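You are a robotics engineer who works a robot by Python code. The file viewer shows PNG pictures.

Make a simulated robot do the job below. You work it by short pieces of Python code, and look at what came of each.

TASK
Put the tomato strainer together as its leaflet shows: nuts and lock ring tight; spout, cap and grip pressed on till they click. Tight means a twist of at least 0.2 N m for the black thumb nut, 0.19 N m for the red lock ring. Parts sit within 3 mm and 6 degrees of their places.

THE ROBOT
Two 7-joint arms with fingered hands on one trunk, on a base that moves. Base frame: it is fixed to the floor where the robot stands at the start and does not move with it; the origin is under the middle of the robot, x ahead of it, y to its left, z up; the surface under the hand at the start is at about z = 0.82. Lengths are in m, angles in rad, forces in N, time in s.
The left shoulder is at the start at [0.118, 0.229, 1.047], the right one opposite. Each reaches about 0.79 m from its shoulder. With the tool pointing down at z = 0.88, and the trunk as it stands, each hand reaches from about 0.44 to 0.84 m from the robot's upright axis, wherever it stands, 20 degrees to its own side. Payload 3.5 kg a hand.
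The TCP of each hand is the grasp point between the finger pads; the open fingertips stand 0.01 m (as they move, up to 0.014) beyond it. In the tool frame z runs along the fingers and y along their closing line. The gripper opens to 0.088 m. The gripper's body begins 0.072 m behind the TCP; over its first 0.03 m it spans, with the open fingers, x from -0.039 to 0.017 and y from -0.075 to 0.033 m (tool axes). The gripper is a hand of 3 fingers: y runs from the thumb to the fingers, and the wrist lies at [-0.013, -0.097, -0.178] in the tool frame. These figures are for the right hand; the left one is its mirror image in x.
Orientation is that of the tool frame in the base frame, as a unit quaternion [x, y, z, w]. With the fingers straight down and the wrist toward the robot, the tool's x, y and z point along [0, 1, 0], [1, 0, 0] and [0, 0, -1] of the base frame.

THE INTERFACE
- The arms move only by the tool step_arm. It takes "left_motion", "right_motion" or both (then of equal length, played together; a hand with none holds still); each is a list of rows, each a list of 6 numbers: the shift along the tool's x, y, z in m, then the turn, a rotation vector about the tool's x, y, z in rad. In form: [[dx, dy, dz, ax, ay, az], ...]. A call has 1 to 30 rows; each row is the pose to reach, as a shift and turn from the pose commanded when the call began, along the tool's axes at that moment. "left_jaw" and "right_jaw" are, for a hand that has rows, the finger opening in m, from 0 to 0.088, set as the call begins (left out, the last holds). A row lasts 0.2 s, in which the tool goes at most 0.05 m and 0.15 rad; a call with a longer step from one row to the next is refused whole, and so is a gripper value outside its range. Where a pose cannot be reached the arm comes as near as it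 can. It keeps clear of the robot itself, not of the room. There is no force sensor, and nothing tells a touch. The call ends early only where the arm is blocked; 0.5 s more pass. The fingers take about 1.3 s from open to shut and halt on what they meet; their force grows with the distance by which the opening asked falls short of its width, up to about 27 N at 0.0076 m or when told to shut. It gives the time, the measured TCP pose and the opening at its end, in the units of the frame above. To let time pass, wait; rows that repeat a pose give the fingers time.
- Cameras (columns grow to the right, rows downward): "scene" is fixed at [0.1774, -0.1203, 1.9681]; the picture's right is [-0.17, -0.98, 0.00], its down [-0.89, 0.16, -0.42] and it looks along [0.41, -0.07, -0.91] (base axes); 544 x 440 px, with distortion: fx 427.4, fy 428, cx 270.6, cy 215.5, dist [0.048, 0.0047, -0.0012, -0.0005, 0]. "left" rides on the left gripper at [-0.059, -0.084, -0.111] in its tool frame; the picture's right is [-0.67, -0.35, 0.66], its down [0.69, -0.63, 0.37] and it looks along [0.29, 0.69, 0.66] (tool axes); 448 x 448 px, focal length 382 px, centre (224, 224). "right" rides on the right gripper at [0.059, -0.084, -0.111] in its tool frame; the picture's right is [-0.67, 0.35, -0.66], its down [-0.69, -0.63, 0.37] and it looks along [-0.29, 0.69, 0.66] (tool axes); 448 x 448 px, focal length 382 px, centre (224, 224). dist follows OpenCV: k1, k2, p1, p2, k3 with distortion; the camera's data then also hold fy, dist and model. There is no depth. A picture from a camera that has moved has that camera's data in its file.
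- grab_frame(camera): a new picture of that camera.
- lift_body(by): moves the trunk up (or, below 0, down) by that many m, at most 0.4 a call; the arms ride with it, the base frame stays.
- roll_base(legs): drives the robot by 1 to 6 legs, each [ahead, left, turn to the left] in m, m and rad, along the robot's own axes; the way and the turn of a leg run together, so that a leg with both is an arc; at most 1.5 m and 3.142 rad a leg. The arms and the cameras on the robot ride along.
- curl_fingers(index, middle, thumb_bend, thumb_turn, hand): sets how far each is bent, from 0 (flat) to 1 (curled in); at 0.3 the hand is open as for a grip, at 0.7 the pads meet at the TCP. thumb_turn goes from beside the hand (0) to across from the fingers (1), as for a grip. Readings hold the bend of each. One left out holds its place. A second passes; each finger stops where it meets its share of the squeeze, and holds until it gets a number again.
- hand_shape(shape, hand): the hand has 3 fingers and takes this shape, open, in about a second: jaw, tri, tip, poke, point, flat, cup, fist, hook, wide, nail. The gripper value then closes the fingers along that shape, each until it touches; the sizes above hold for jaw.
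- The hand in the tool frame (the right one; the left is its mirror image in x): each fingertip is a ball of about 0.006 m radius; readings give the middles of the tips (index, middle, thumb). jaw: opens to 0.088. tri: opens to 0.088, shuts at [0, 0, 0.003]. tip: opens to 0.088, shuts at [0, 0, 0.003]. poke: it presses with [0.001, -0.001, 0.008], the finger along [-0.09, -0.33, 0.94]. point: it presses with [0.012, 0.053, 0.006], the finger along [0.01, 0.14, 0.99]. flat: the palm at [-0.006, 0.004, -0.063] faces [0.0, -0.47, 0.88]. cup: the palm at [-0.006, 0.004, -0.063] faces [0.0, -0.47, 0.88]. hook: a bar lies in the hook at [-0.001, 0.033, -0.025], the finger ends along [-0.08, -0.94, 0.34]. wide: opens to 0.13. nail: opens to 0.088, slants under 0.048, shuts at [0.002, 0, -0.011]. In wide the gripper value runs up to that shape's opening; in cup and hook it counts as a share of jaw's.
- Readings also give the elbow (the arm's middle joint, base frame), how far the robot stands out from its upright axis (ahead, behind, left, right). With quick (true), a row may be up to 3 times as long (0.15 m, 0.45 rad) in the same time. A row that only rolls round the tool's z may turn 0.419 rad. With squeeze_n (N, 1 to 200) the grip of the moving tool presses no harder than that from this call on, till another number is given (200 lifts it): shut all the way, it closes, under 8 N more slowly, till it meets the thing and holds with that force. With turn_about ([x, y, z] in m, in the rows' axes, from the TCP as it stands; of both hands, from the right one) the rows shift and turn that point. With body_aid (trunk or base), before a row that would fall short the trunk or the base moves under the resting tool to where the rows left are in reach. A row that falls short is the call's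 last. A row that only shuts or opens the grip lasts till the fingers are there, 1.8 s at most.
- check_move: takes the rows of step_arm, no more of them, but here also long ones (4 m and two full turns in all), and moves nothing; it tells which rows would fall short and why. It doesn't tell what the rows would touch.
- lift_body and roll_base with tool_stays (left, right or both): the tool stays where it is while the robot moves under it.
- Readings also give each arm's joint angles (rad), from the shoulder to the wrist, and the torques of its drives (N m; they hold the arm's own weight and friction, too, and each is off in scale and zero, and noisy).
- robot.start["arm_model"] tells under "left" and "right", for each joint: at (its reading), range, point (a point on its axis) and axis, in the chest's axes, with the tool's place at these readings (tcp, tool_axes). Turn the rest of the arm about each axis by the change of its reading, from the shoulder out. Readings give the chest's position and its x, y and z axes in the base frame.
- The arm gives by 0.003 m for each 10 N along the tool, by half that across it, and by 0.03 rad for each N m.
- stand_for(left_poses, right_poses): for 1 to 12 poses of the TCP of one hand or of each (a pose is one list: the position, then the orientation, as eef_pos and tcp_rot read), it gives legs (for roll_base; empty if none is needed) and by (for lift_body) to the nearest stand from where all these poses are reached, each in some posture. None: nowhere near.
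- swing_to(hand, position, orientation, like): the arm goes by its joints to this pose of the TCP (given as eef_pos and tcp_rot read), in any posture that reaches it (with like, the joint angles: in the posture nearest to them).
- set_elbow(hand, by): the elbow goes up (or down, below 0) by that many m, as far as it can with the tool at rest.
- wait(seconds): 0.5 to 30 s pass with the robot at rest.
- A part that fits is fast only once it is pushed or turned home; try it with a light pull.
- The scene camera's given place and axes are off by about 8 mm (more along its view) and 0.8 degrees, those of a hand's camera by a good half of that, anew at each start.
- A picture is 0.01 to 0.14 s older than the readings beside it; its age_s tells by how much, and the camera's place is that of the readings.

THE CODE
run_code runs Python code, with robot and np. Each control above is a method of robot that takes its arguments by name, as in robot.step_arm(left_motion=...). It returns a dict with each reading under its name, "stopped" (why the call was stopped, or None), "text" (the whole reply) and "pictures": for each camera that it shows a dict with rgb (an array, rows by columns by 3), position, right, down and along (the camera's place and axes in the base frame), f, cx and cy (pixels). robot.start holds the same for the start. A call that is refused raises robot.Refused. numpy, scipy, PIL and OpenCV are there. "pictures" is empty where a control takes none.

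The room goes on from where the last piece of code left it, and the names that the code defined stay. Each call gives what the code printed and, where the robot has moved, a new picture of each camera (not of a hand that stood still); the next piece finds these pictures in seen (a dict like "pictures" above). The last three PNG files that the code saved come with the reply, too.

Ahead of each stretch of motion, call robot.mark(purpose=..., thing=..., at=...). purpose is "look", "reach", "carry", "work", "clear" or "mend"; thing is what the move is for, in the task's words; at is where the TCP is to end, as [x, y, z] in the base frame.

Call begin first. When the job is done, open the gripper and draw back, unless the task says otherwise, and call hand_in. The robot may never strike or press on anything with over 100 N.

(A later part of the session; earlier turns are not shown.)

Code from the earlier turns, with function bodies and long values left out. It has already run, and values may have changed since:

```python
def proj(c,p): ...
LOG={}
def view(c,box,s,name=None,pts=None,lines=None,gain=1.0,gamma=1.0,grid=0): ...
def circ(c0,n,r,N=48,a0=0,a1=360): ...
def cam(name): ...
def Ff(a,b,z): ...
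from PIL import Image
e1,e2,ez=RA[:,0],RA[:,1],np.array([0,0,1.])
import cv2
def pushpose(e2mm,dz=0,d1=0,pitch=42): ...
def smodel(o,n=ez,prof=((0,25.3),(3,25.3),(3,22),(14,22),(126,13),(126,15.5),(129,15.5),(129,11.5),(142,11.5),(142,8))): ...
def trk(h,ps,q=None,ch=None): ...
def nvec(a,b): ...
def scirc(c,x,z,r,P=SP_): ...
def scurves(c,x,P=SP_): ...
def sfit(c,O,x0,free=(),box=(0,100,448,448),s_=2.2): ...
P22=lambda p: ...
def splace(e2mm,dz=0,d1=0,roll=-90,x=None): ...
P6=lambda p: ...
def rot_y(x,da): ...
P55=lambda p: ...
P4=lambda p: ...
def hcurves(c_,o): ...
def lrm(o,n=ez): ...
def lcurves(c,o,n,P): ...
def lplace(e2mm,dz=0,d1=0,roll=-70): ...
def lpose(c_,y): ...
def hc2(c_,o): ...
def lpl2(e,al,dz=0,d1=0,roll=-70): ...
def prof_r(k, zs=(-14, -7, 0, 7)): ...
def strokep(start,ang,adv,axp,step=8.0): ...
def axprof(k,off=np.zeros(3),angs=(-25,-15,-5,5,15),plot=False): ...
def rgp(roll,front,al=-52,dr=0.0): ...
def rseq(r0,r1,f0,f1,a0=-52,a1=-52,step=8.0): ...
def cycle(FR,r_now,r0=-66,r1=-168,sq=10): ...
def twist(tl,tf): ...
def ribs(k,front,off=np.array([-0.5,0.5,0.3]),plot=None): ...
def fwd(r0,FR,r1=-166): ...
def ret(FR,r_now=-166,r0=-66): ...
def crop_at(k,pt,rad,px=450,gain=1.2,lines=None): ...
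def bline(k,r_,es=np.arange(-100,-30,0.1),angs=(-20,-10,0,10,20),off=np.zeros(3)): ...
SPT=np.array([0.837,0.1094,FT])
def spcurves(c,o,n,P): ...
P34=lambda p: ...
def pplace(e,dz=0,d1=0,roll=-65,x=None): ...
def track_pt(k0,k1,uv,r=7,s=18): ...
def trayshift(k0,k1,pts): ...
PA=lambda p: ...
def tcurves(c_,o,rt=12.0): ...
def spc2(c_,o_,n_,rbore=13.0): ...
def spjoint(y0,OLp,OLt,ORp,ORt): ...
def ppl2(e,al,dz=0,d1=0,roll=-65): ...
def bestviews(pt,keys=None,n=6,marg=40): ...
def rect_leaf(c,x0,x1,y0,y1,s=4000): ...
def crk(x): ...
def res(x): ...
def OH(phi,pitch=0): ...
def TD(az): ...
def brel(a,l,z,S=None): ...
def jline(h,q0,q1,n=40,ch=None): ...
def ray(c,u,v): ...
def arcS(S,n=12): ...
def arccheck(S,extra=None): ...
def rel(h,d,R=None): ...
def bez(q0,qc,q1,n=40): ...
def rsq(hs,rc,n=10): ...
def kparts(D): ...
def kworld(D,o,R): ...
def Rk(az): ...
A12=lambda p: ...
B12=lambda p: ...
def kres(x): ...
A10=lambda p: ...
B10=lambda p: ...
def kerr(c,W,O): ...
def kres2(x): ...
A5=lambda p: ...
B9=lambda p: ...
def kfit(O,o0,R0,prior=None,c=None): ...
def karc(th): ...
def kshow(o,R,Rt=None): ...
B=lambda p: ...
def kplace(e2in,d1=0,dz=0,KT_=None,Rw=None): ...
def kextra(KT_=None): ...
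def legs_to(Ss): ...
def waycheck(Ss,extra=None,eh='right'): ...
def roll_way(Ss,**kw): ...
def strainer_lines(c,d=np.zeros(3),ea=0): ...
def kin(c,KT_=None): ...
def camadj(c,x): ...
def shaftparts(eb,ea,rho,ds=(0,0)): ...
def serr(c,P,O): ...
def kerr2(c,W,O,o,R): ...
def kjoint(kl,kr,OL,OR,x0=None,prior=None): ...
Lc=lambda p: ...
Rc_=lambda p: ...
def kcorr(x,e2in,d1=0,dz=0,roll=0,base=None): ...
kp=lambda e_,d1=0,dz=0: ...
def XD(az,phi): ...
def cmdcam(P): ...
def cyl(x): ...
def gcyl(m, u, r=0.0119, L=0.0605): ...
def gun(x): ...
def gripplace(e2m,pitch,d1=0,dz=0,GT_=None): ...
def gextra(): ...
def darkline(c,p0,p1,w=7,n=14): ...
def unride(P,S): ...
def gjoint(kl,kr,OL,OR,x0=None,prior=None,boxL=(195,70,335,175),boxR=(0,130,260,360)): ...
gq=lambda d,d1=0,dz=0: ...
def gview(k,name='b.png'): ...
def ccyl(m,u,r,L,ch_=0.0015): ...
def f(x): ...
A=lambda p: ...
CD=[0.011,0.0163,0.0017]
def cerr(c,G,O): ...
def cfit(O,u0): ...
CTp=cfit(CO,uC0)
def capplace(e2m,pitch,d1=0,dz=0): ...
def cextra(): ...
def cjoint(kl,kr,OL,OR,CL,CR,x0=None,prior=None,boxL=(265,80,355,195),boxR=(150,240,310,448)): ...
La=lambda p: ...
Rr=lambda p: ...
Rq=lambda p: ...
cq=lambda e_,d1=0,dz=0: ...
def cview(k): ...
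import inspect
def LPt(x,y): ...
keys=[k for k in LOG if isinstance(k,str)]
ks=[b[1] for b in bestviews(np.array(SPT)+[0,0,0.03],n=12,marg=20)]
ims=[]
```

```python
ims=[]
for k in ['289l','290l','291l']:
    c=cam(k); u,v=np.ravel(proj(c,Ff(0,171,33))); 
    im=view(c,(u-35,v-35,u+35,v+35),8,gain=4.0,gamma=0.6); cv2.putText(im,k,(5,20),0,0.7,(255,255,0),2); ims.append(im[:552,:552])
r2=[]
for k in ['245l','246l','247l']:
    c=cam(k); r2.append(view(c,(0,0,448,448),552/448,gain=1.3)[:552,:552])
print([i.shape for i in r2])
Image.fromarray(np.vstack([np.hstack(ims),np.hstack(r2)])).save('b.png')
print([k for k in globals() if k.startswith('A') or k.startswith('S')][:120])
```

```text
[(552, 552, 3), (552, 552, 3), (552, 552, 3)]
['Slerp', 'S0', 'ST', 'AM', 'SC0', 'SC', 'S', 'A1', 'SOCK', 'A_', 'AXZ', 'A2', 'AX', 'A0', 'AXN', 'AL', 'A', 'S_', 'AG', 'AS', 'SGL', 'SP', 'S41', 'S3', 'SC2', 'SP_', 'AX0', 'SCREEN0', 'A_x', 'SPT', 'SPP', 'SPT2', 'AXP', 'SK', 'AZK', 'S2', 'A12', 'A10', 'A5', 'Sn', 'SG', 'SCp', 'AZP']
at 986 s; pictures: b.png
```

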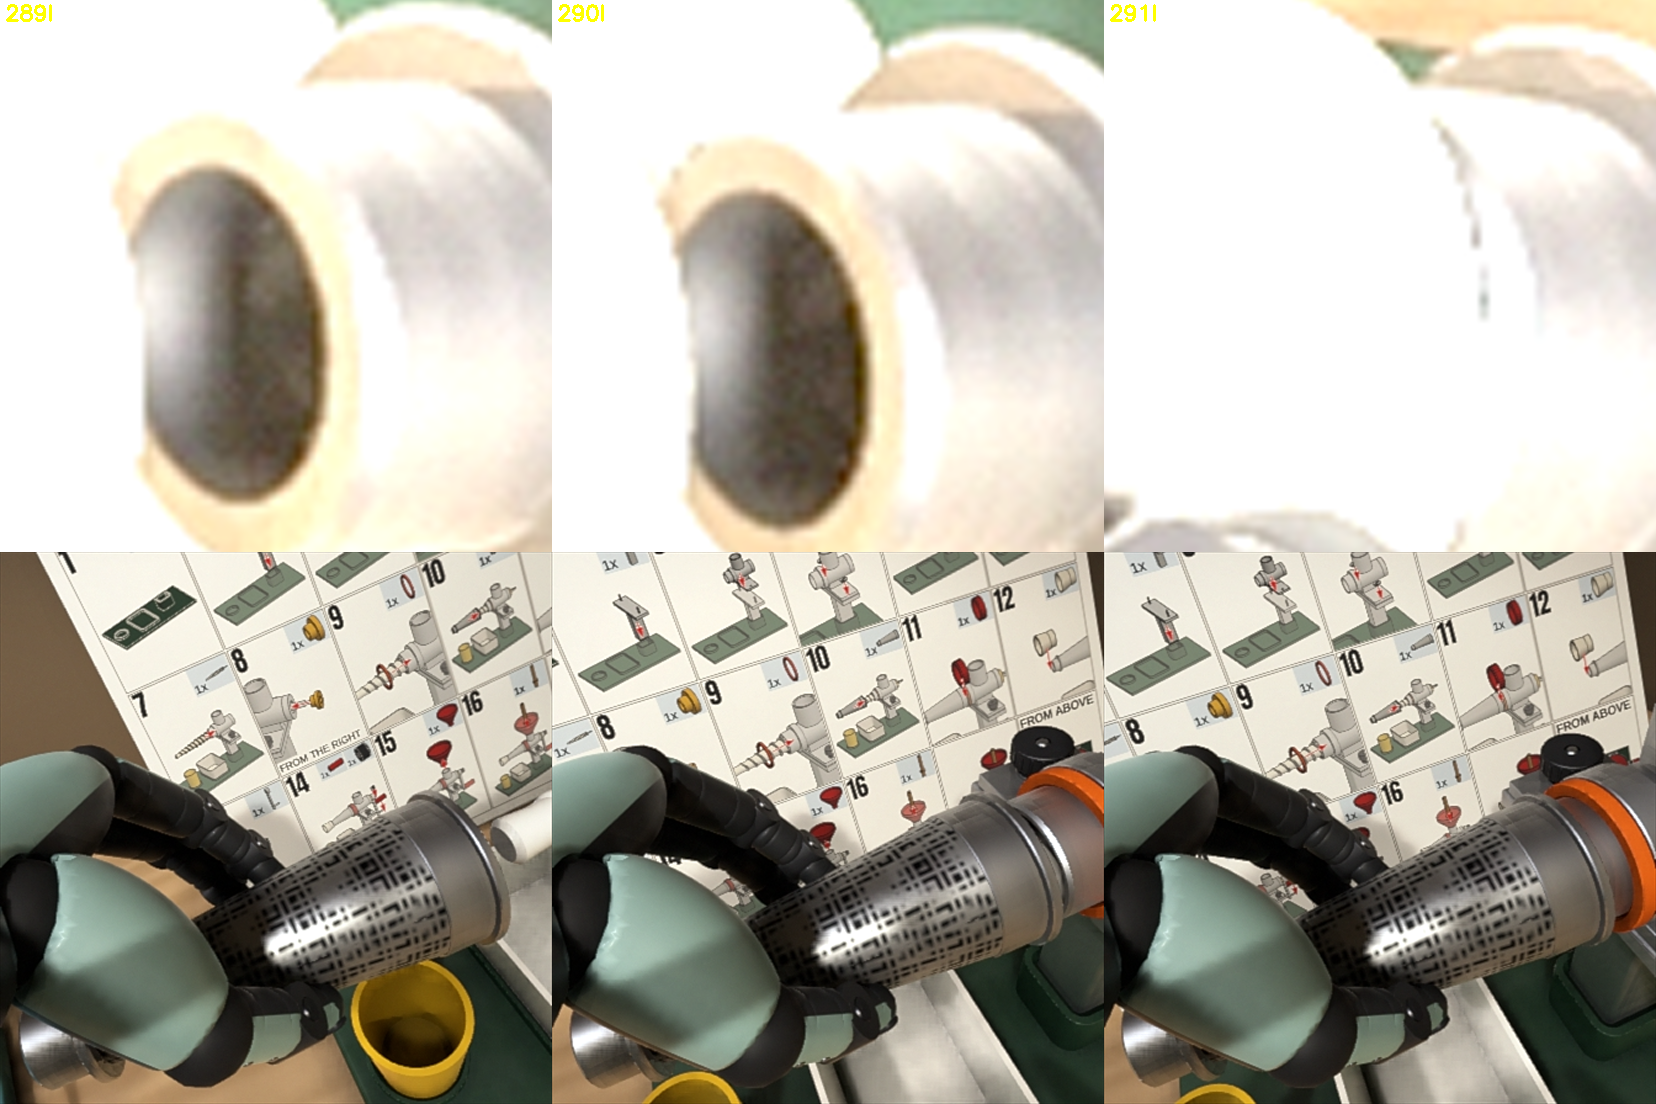

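```python
bv=bestviews(Ff(0,-72,33),n=60,marg=25); print([(b[0],b[1]) for b in bv])
ims=[]
for k in ['308l','309l','310l','311l','312l','313l','308r','309r','310r','337l','342l','329l']:
    c=cam(k); u,v=np.ravel(proj(c,Ff(0,-72,33))); 
    im=view(c,(u-45,v-45,u+45,v+45),4.6,gain=1.6,gamma=0.85); cv2.putText(im,k,(5,20),0,0.7,(255,255,0),2); ims.append(im[:408,:408])
Image.fromarray(np.vstack([np.hstack(ims[i:i+4]) for i in (0,4,8)])).save('b.png')
```

```text
[(0.125, '329r'), (0.126, '328r'), (0.127, '325r'), (0.127, '326r'), (0.138, '102r'), (0.146, '201r'), (0.148, '116re'), (0.148, '307r'), (0.148, '308r'), (0.149, '203r'), (0.15, '110rb'), (0.151, '200r'), (0.151, '204r'), (0.151, '205ra'), (0.151, '205r'), (0.151, '310r'), (0.152, '309r'), (0.154, '311r'), (0.155, '118r'), (0.155, '202r'), (0.156, '312r'), (0.158, '117rd'), (0.16, '340r'), (0.161, '339r'), (0.166, '199r'), (0.166, '338r'), (0.169, '341r'), (0.17, '116rd'), (0.171, '117rc'), (0.172, '110ra'), (0.172, '320r'), (0.174, '198r'), (0.174, '337r'), (0.175, '342r'), (0.184, '117rb'), (0.188, '116rc'), (0.188, '330r'), (0.189, '85r'), (0.19, '93r'), (0.19, '109rc'), (0.191, '91r'), (0.192, '106rc'), (0.192, '107r'), (0.193, '92r'), (0.193, '313r'), (0.197, '197r'), (0.198, '109rb'), (0.199, '116rb'), (0.202, '44r'), (0.202, '47r'), (0.202, '48r'), (0.203, '49r'), (0.204, '45r'), (0.205, '46r'), (0.207, '111r1'), (0.207, '117ra'), (0.208, '94r'), (0.208, '100r'), (0.208, '101r'), (0.208, '103ra')]
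at 986 s; pictures: b.png
```

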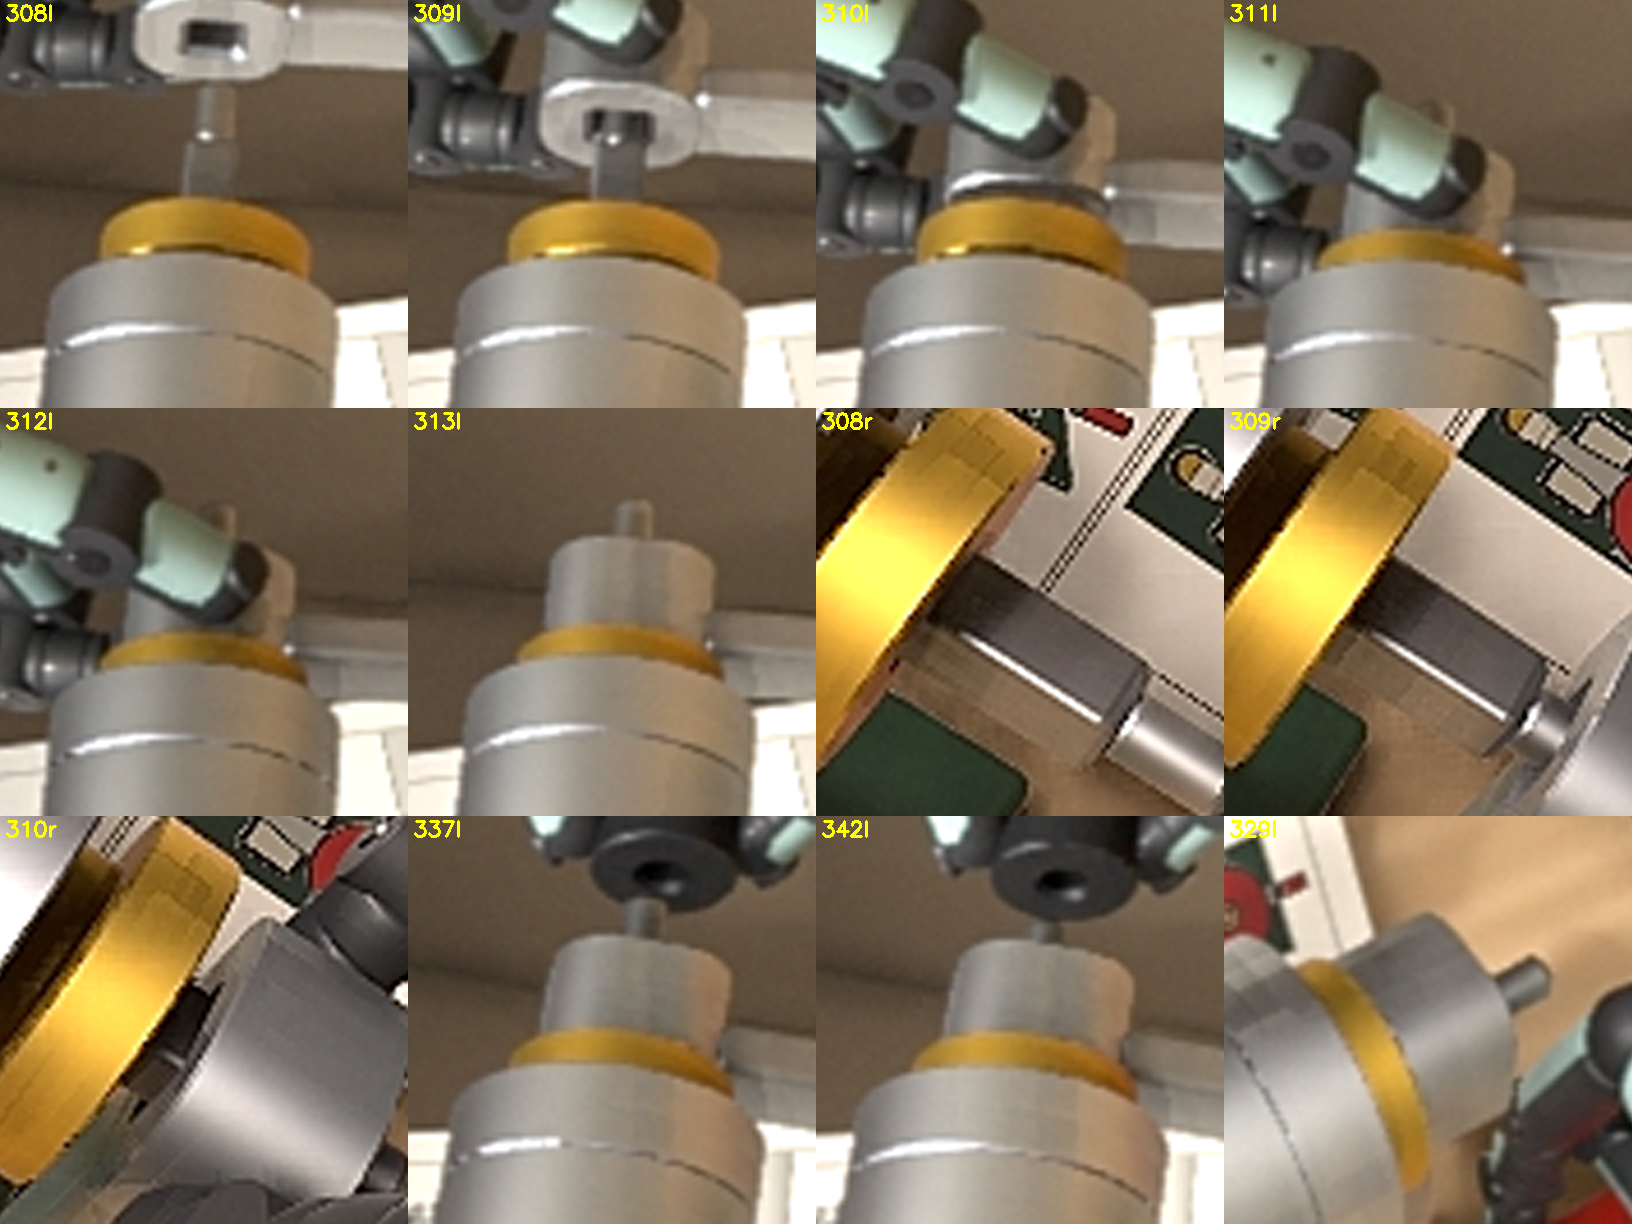

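```python
ims=[]
for k in ['197r','198r','199r','200r','201r','202r','203r','204r','205r','205ra','307r','313r']:
    c=cam(k); u,v=np.ravel(proj(c,Ff(0,-68,33))); 
    im=view(c,(u-68,v-68,u+68,v+68),3.05,gain=1.4,gamma=0.85); cv2.putText(im,k,(5,20),0,0.7,(255,255,0),2); ims.append(im[:408,:408])
Image.fromarray(np.vstack([np.hstack(ims[i:i+4]) for i in (0,4,8)])).save('b.png')
ims=[]
ks=[k for k in ['163l','164l','165l','166l','167la','168l','169l','170l','171l','172l','173l','174l'] if k in LOG]
for k in ks:
    im=view(LOG[k],(0,0,448,448),0.92,gain=1.3); cv2.putText(im,k,(5,20),0,0.7,(255,255,0),2); ims.append(im[:408,:408])
while len(ims)<12: ims.append(ims[-1]*0)
Image.fromarray(np.vstack([np.hstack(ims[i:i+4]) for i in (0,4,8)])).save('a.png')
```

```text
at 986 s; pictures: b.png, a.png
```

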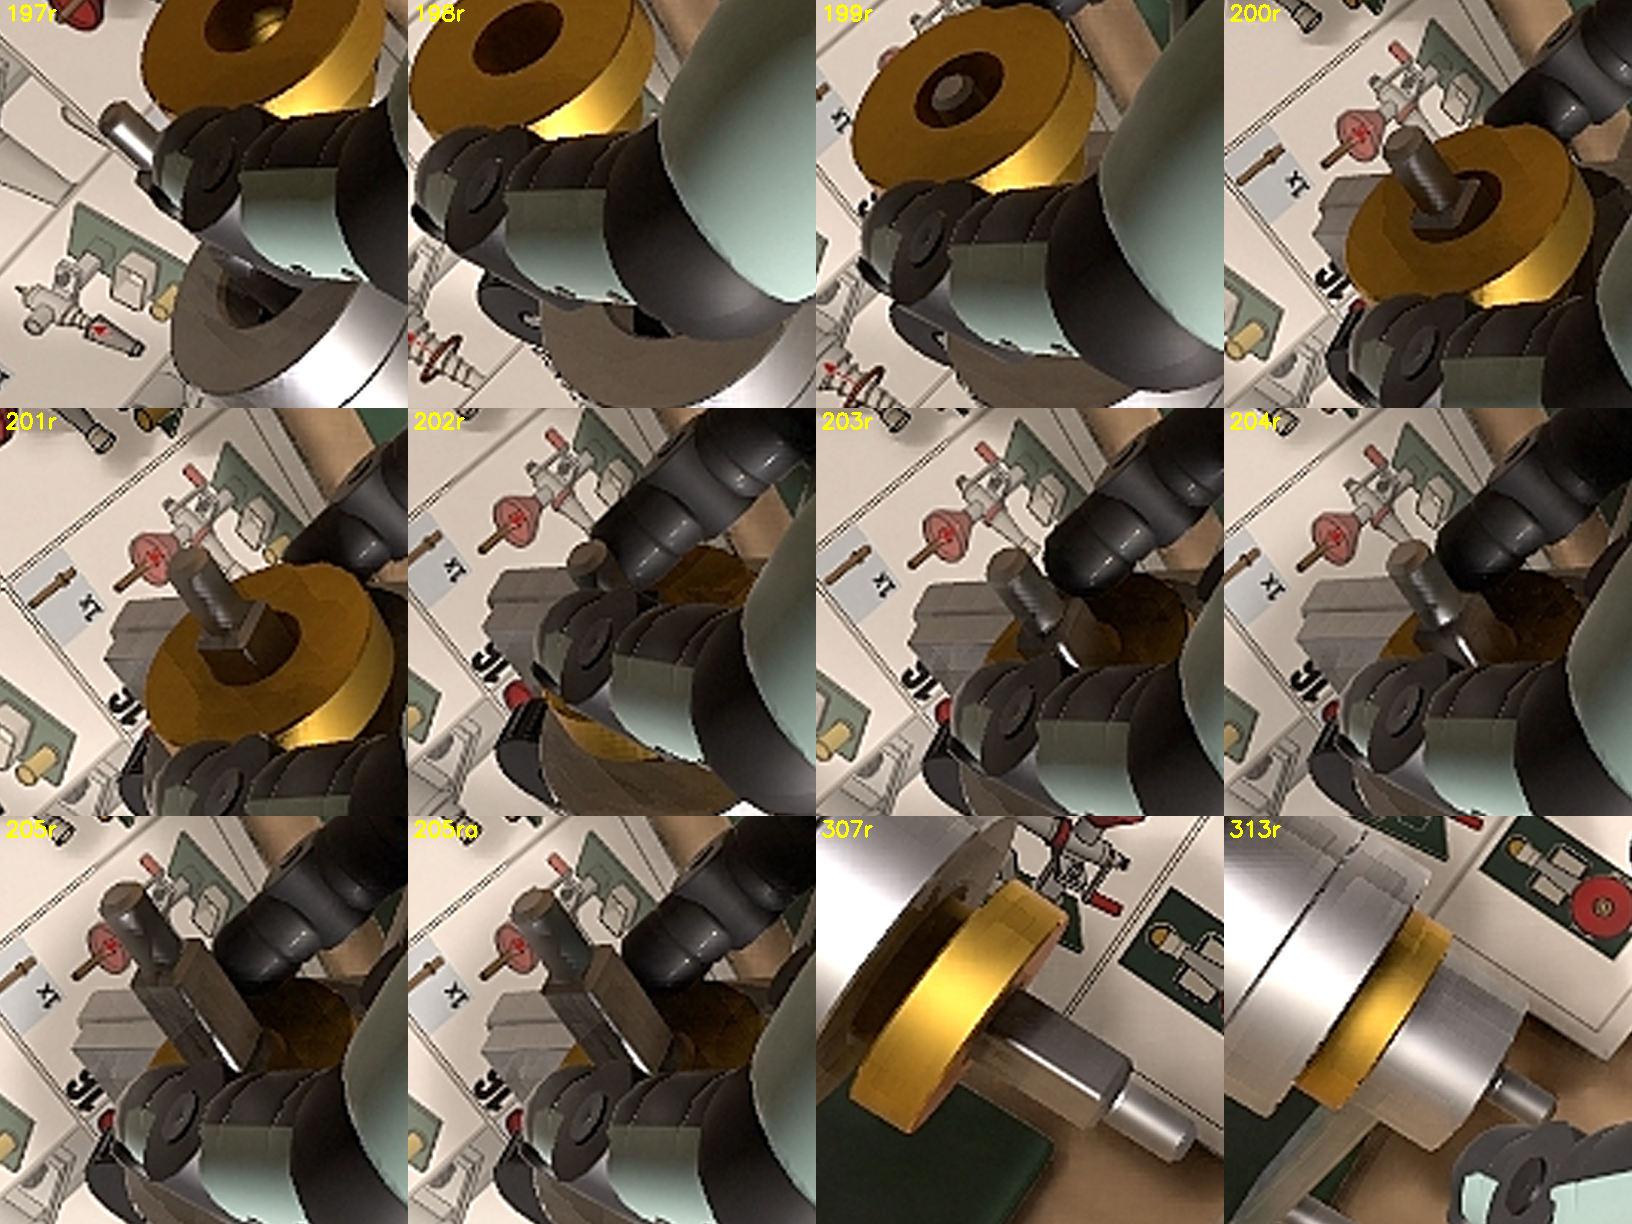

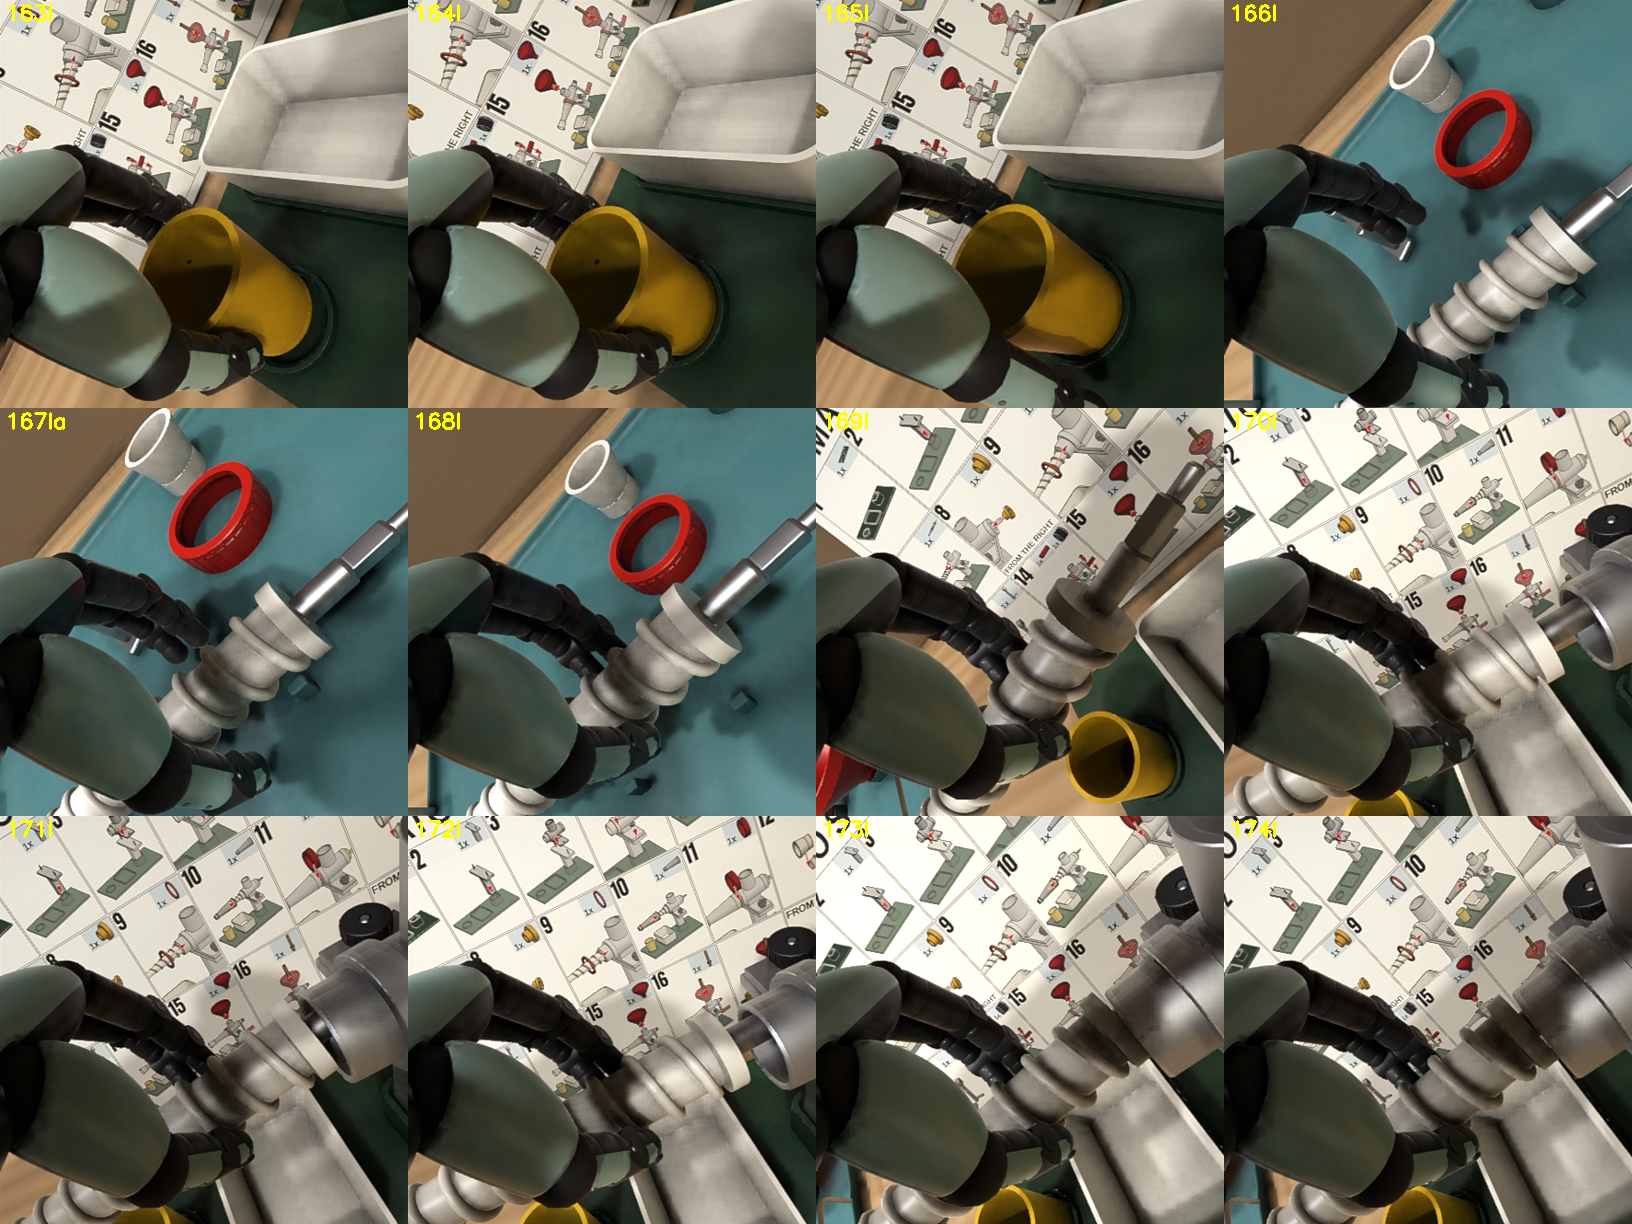

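```python
for k in ['AG','AS','AX','AX0','AXN','AXZ','AXP','A_x']:
    v=globals()[k]; print(k, v if not callable(v) else 'fn')
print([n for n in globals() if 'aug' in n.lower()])
a=view(LOG['167la'],(270,70,448,270),4.5,gain=1.3,grid=20); b=view(LOG['169l'],(240,40,448,270),4,gain=1.8,grid=20)
H_=max(a.shape[0],b.shape[0]); pad=lambda im:np.pad(im,((0,H_-im.shape[0]),(0,0),(0,0)))
Image.fromarray(np.hstack([pad(a),pad(b)])).save('a.png')
```

```text
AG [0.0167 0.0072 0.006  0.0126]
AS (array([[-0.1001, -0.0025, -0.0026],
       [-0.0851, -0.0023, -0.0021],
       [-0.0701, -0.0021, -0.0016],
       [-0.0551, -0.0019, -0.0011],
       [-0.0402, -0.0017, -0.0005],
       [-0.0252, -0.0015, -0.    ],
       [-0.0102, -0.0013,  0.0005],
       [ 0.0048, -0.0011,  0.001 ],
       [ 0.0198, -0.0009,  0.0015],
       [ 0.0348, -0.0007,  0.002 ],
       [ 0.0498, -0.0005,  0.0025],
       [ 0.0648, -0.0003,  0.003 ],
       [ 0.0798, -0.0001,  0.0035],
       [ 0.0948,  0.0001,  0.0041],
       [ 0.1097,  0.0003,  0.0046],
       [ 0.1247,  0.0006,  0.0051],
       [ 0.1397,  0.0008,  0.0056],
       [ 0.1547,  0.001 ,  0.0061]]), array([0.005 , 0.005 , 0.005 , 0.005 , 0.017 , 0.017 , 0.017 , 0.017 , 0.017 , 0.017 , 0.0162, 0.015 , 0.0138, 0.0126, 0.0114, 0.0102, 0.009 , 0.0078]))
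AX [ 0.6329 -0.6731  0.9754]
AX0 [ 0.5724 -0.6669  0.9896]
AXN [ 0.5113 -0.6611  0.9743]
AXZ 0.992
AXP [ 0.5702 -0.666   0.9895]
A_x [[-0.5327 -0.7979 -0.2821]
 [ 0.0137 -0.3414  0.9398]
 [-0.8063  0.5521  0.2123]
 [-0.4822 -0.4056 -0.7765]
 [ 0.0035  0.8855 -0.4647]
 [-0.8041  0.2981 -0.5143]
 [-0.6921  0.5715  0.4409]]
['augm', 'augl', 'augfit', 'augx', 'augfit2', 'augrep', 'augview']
at 986 s; pictures: a.png
```

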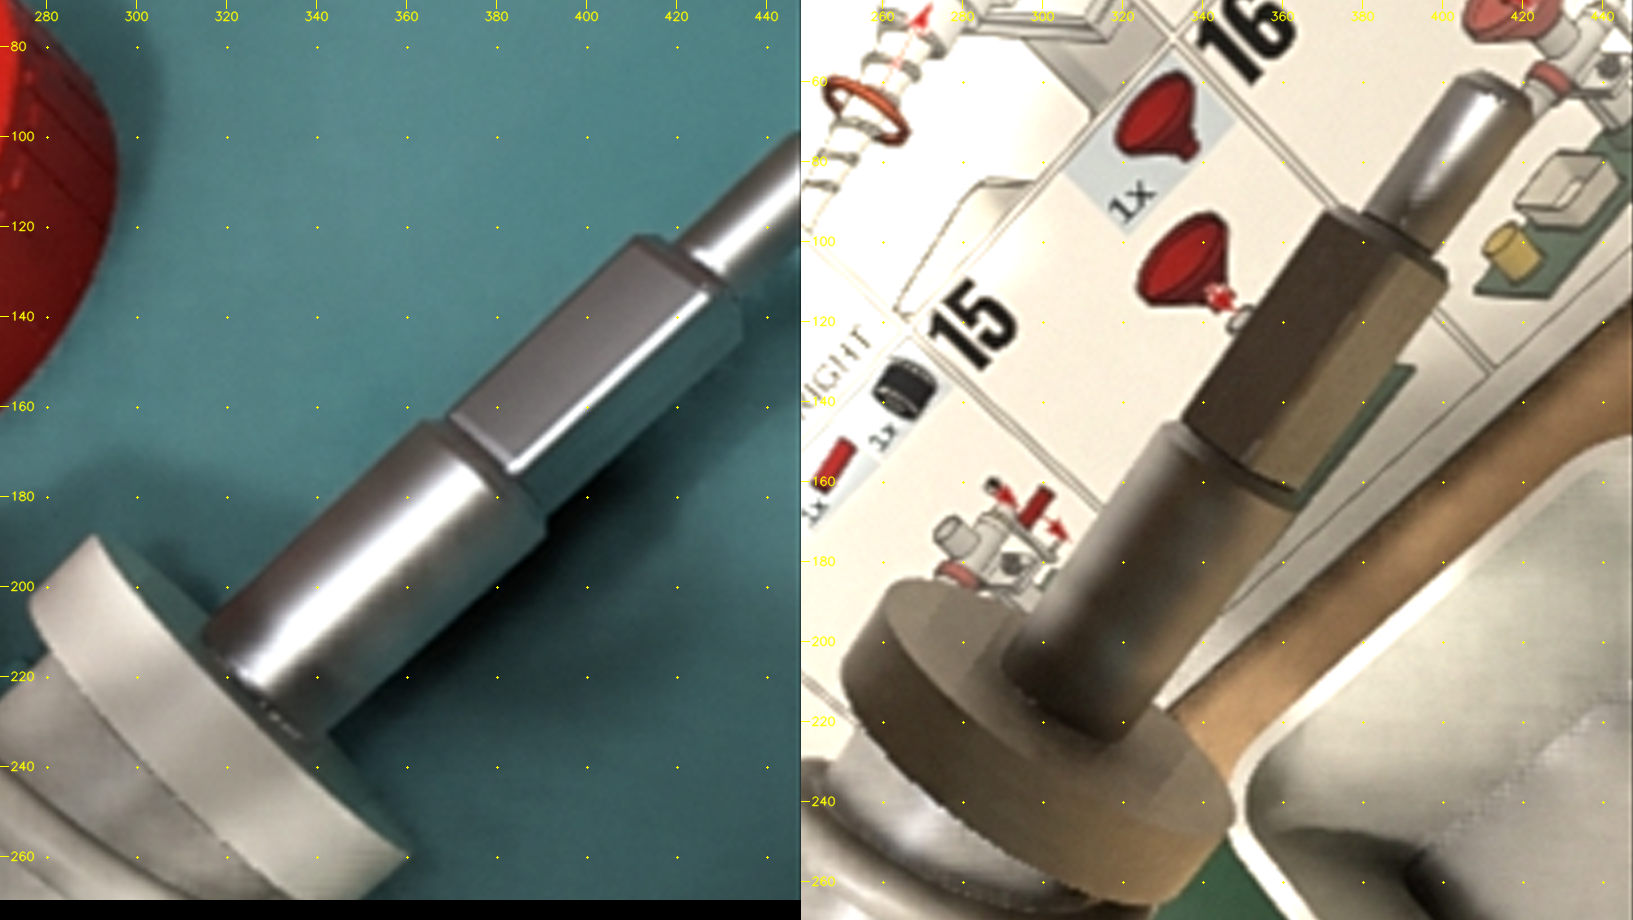

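```python
def rdir(c,u,v):
    d=np.array(c['right'])*(u-224)/382+np.array(c['down'])*(v-224)/382+np.array(c['along']); return d/np.linalg.norm(d)
c=cam('167la'); P=lambda x,y:(270-0.5+(x+0.5)/4.5,70-0.5+(y+0.5)/4.5)
def station(c,a,b,r=None):
    da,db=rdir(c,*a),rdir(c,*b); m=(da+db)/np.linalg.norm(da+db); s=np.linalg.norm(da-db)/2
    return m,s
st=dict(disc=(P(95,533),P(411,853)),root=(P(203,635),P(322,745)),sh=(P(437,418),P(548,522)),sqend=(P(655,235),P(743,316)))
m,s=station(c,*st['disc']); D=0.0167/s; p0=np.array(c['position'])+m*D; print('disc',p0,D)
for tilt in (-0.02,0,0.02):
    pts={}
    for k,v in st.items():
        m,s=station(c,*v); t=(p0[2]-c['position'][2])/m[2]
        for it in range(4):
            p=np.array(c['position'])+m*t; t=(p0[2]+tilt*np.linalg.norm((p-p0)[:2])-c['position'][2])/m[2]
        pts[k]=(p,s*t)
    print(tilt,{k:(round(np.linalg.norm(v[0]-p0)*1e3,1),round(v[1]*1e3,2)) for k,v in pts.items()})
# side view 307r
c=cam('307r'); u,v=np.ravel(proj(c,Ff(0,-68,33)))
a=view(c,(u-85,v-85,u+85,v+85),5,gain=1.4,gamma=0.85,grid=20)
c2=cam('205r'); u2,v2=np.ravel(proj(c2,Ff(0,-68,33)))
b=view(c2,(u2-85,v2-85,u2+85,v2+85),5,gain=2.4,gamma=0.75,grid=20)
Image.fromarray(np.hstack([a,b])).save('a.png'); print(u,v,u2,v2)
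```

```text
disc [0.6724 0.0952 0.8427] 0.13529046616375492
-0.02 {'disc': (np.float64(0.0), np.float64(16.7)), 'root': (np.float64(1.0), np.float64(6.01)), 'sh': (np.float64(23.4), np.float64(5.4)), 'sqend': (np.float64(41.9), np.float64(4.09))}
0 {'disc': (np.float64(0.0), np.float64(16.7)), 'root': (np.float64(1.1), np.float64(6.01)), 'sh': (np.float64(23.3), np.float64(5.38)), 'sqend': (np.float64(41.7), np.float64(4.06))}
0.02 {'disc': (np.float64(0.0), np.float64(16.7)), 'root': (np.float64(1.1), np.float64(6.01)), 'sh': (np.float64(23.3), np.float64(5.36)), 'sqend': (np.float64(41.5), np.float64(4.02))}
102.11814307778343 238.46161012693852 200.68294525597923 293.56755409141846
at 986 s; pictures: a.png
```

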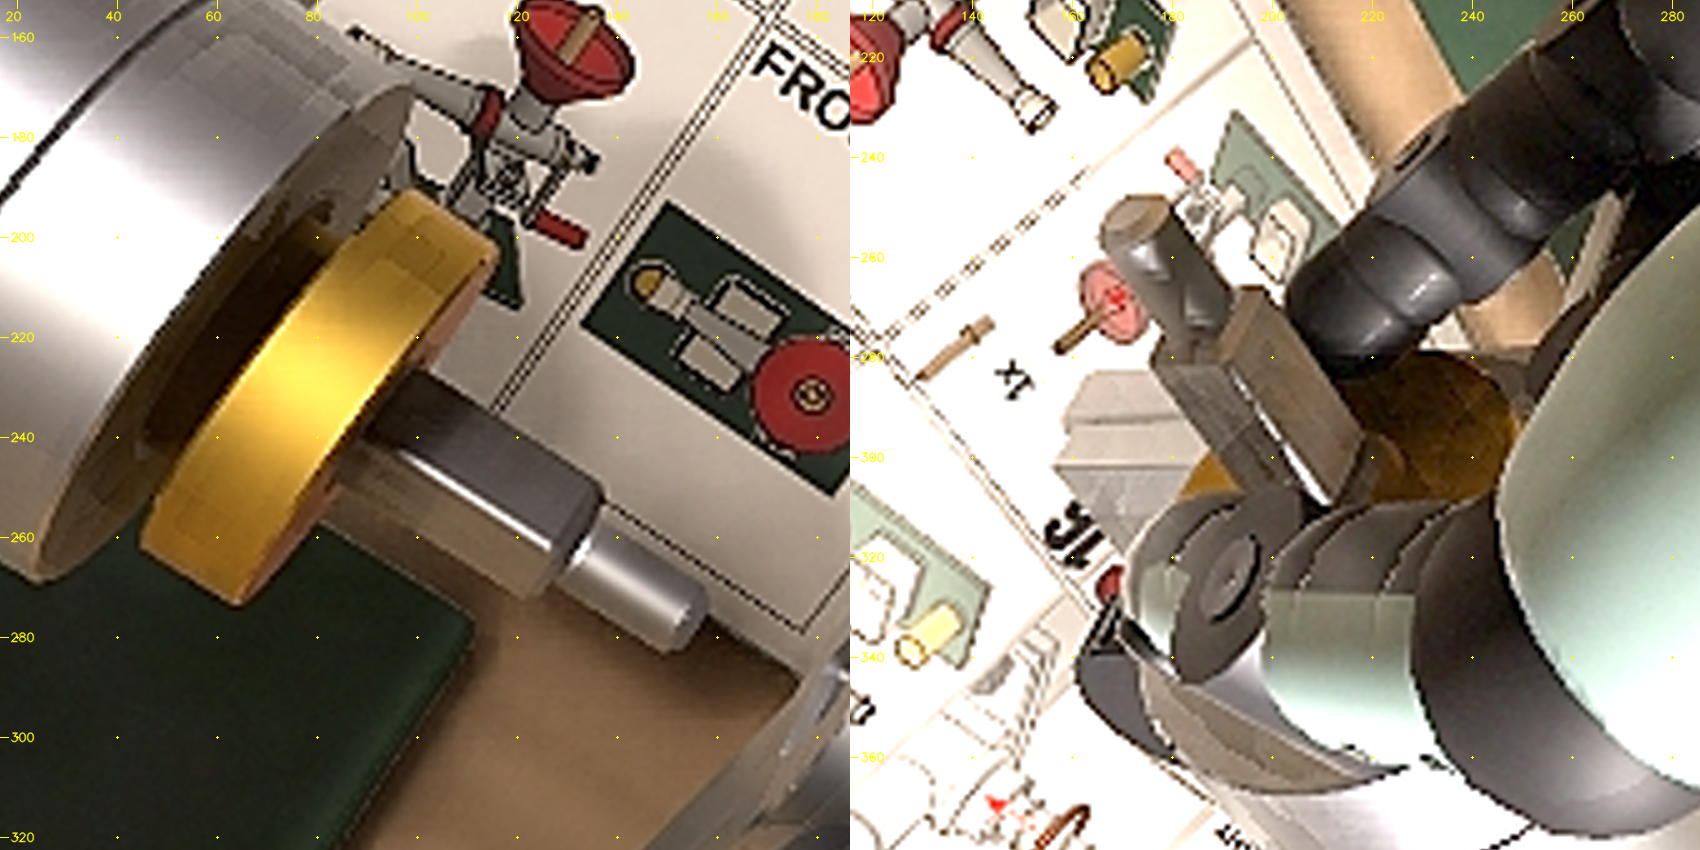

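```python
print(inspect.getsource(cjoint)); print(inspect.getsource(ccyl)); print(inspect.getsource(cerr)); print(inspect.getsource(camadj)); print(CD, CTp)
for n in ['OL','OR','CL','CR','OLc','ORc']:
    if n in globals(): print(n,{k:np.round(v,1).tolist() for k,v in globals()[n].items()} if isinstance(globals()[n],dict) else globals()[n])
def cview2(k):
    cl=LOG[k+'l']; c=LOG[k+'r']; a=view(cl,(265,85,355,195),8,gain=2.0,gamma=0.8,grid=10); b=view(c,(150,250,300,426),5,gain=1.8,gamma=0.8,grid=20); return np.hstack([a,b])
Image.fromarray(cview2('342')).save('b.png'); Image.fromarray(cview2('337')).save('a.png')
```

```text
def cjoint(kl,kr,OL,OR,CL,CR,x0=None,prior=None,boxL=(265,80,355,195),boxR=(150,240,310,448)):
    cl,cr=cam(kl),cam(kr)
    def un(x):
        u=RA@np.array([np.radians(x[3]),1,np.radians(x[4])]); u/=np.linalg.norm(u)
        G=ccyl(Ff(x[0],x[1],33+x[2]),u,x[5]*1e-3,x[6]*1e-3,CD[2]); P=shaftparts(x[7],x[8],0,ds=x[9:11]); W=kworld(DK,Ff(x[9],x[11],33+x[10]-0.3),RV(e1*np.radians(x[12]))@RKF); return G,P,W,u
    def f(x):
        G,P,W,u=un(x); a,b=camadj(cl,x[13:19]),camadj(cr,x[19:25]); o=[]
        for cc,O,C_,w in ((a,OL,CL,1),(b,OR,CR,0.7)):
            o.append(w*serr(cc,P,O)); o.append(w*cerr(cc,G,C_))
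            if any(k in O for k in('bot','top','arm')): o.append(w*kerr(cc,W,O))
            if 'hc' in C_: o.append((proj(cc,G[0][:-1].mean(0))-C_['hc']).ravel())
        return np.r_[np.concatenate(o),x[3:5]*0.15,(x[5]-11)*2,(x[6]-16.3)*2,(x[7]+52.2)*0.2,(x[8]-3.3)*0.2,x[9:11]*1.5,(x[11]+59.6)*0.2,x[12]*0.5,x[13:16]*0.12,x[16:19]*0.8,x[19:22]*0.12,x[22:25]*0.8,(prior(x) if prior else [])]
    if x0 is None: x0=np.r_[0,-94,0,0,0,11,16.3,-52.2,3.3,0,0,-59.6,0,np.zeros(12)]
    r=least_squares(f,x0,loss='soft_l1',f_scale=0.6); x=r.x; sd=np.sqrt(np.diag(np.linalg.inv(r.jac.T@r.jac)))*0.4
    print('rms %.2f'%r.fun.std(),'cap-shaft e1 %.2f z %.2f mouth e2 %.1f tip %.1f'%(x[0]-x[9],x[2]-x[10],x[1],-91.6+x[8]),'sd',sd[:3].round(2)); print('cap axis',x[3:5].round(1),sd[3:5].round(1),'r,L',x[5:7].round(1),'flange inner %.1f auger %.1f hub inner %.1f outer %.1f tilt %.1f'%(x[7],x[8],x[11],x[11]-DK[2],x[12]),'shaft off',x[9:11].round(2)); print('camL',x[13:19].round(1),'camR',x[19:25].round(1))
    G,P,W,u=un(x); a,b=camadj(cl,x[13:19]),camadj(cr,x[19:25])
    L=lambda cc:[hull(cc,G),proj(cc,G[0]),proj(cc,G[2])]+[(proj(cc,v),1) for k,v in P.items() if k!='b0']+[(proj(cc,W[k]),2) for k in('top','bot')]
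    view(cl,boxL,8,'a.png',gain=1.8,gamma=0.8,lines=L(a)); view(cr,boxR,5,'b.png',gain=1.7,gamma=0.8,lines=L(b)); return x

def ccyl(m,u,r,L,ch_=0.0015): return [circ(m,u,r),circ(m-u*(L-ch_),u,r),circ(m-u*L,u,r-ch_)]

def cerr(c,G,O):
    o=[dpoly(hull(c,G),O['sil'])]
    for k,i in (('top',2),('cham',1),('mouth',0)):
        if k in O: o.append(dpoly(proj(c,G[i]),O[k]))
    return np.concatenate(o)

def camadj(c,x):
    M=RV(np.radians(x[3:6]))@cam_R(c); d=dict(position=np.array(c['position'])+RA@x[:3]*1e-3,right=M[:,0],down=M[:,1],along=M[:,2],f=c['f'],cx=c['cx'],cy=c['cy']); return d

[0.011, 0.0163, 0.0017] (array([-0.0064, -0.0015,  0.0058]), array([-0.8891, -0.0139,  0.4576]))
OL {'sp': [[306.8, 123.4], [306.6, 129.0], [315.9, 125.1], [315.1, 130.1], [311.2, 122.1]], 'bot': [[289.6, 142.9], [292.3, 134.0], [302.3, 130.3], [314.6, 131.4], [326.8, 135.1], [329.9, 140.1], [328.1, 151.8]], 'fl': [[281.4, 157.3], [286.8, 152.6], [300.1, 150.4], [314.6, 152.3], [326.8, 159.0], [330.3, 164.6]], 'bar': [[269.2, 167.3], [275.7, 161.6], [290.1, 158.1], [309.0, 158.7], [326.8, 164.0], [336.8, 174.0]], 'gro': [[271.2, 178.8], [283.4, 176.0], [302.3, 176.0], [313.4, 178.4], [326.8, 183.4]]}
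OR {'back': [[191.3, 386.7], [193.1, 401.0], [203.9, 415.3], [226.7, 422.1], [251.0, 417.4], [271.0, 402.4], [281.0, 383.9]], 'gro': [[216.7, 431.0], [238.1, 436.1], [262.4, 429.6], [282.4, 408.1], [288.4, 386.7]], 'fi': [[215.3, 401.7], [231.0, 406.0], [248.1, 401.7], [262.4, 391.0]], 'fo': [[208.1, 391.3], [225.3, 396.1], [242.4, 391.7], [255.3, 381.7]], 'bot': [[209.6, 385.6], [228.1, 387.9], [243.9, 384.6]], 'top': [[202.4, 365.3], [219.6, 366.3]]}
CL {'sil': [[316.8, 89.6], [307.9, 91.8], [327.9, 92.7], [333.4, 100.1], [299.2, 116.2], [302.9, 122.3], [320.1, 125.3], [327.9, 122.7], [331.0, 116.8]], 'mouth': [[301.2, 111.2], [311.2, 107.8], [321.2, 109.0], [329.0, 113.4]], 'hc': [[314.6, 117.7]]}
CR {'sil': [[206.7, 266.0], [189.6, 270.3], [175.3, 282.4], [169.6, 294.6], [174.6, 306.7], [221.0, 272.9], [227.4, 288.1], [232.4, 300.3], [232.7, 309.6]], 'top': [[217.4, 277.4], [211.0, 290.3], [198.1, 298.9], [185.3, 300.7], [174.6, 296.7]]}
at 986 s; pictures: b.png, a.png
```

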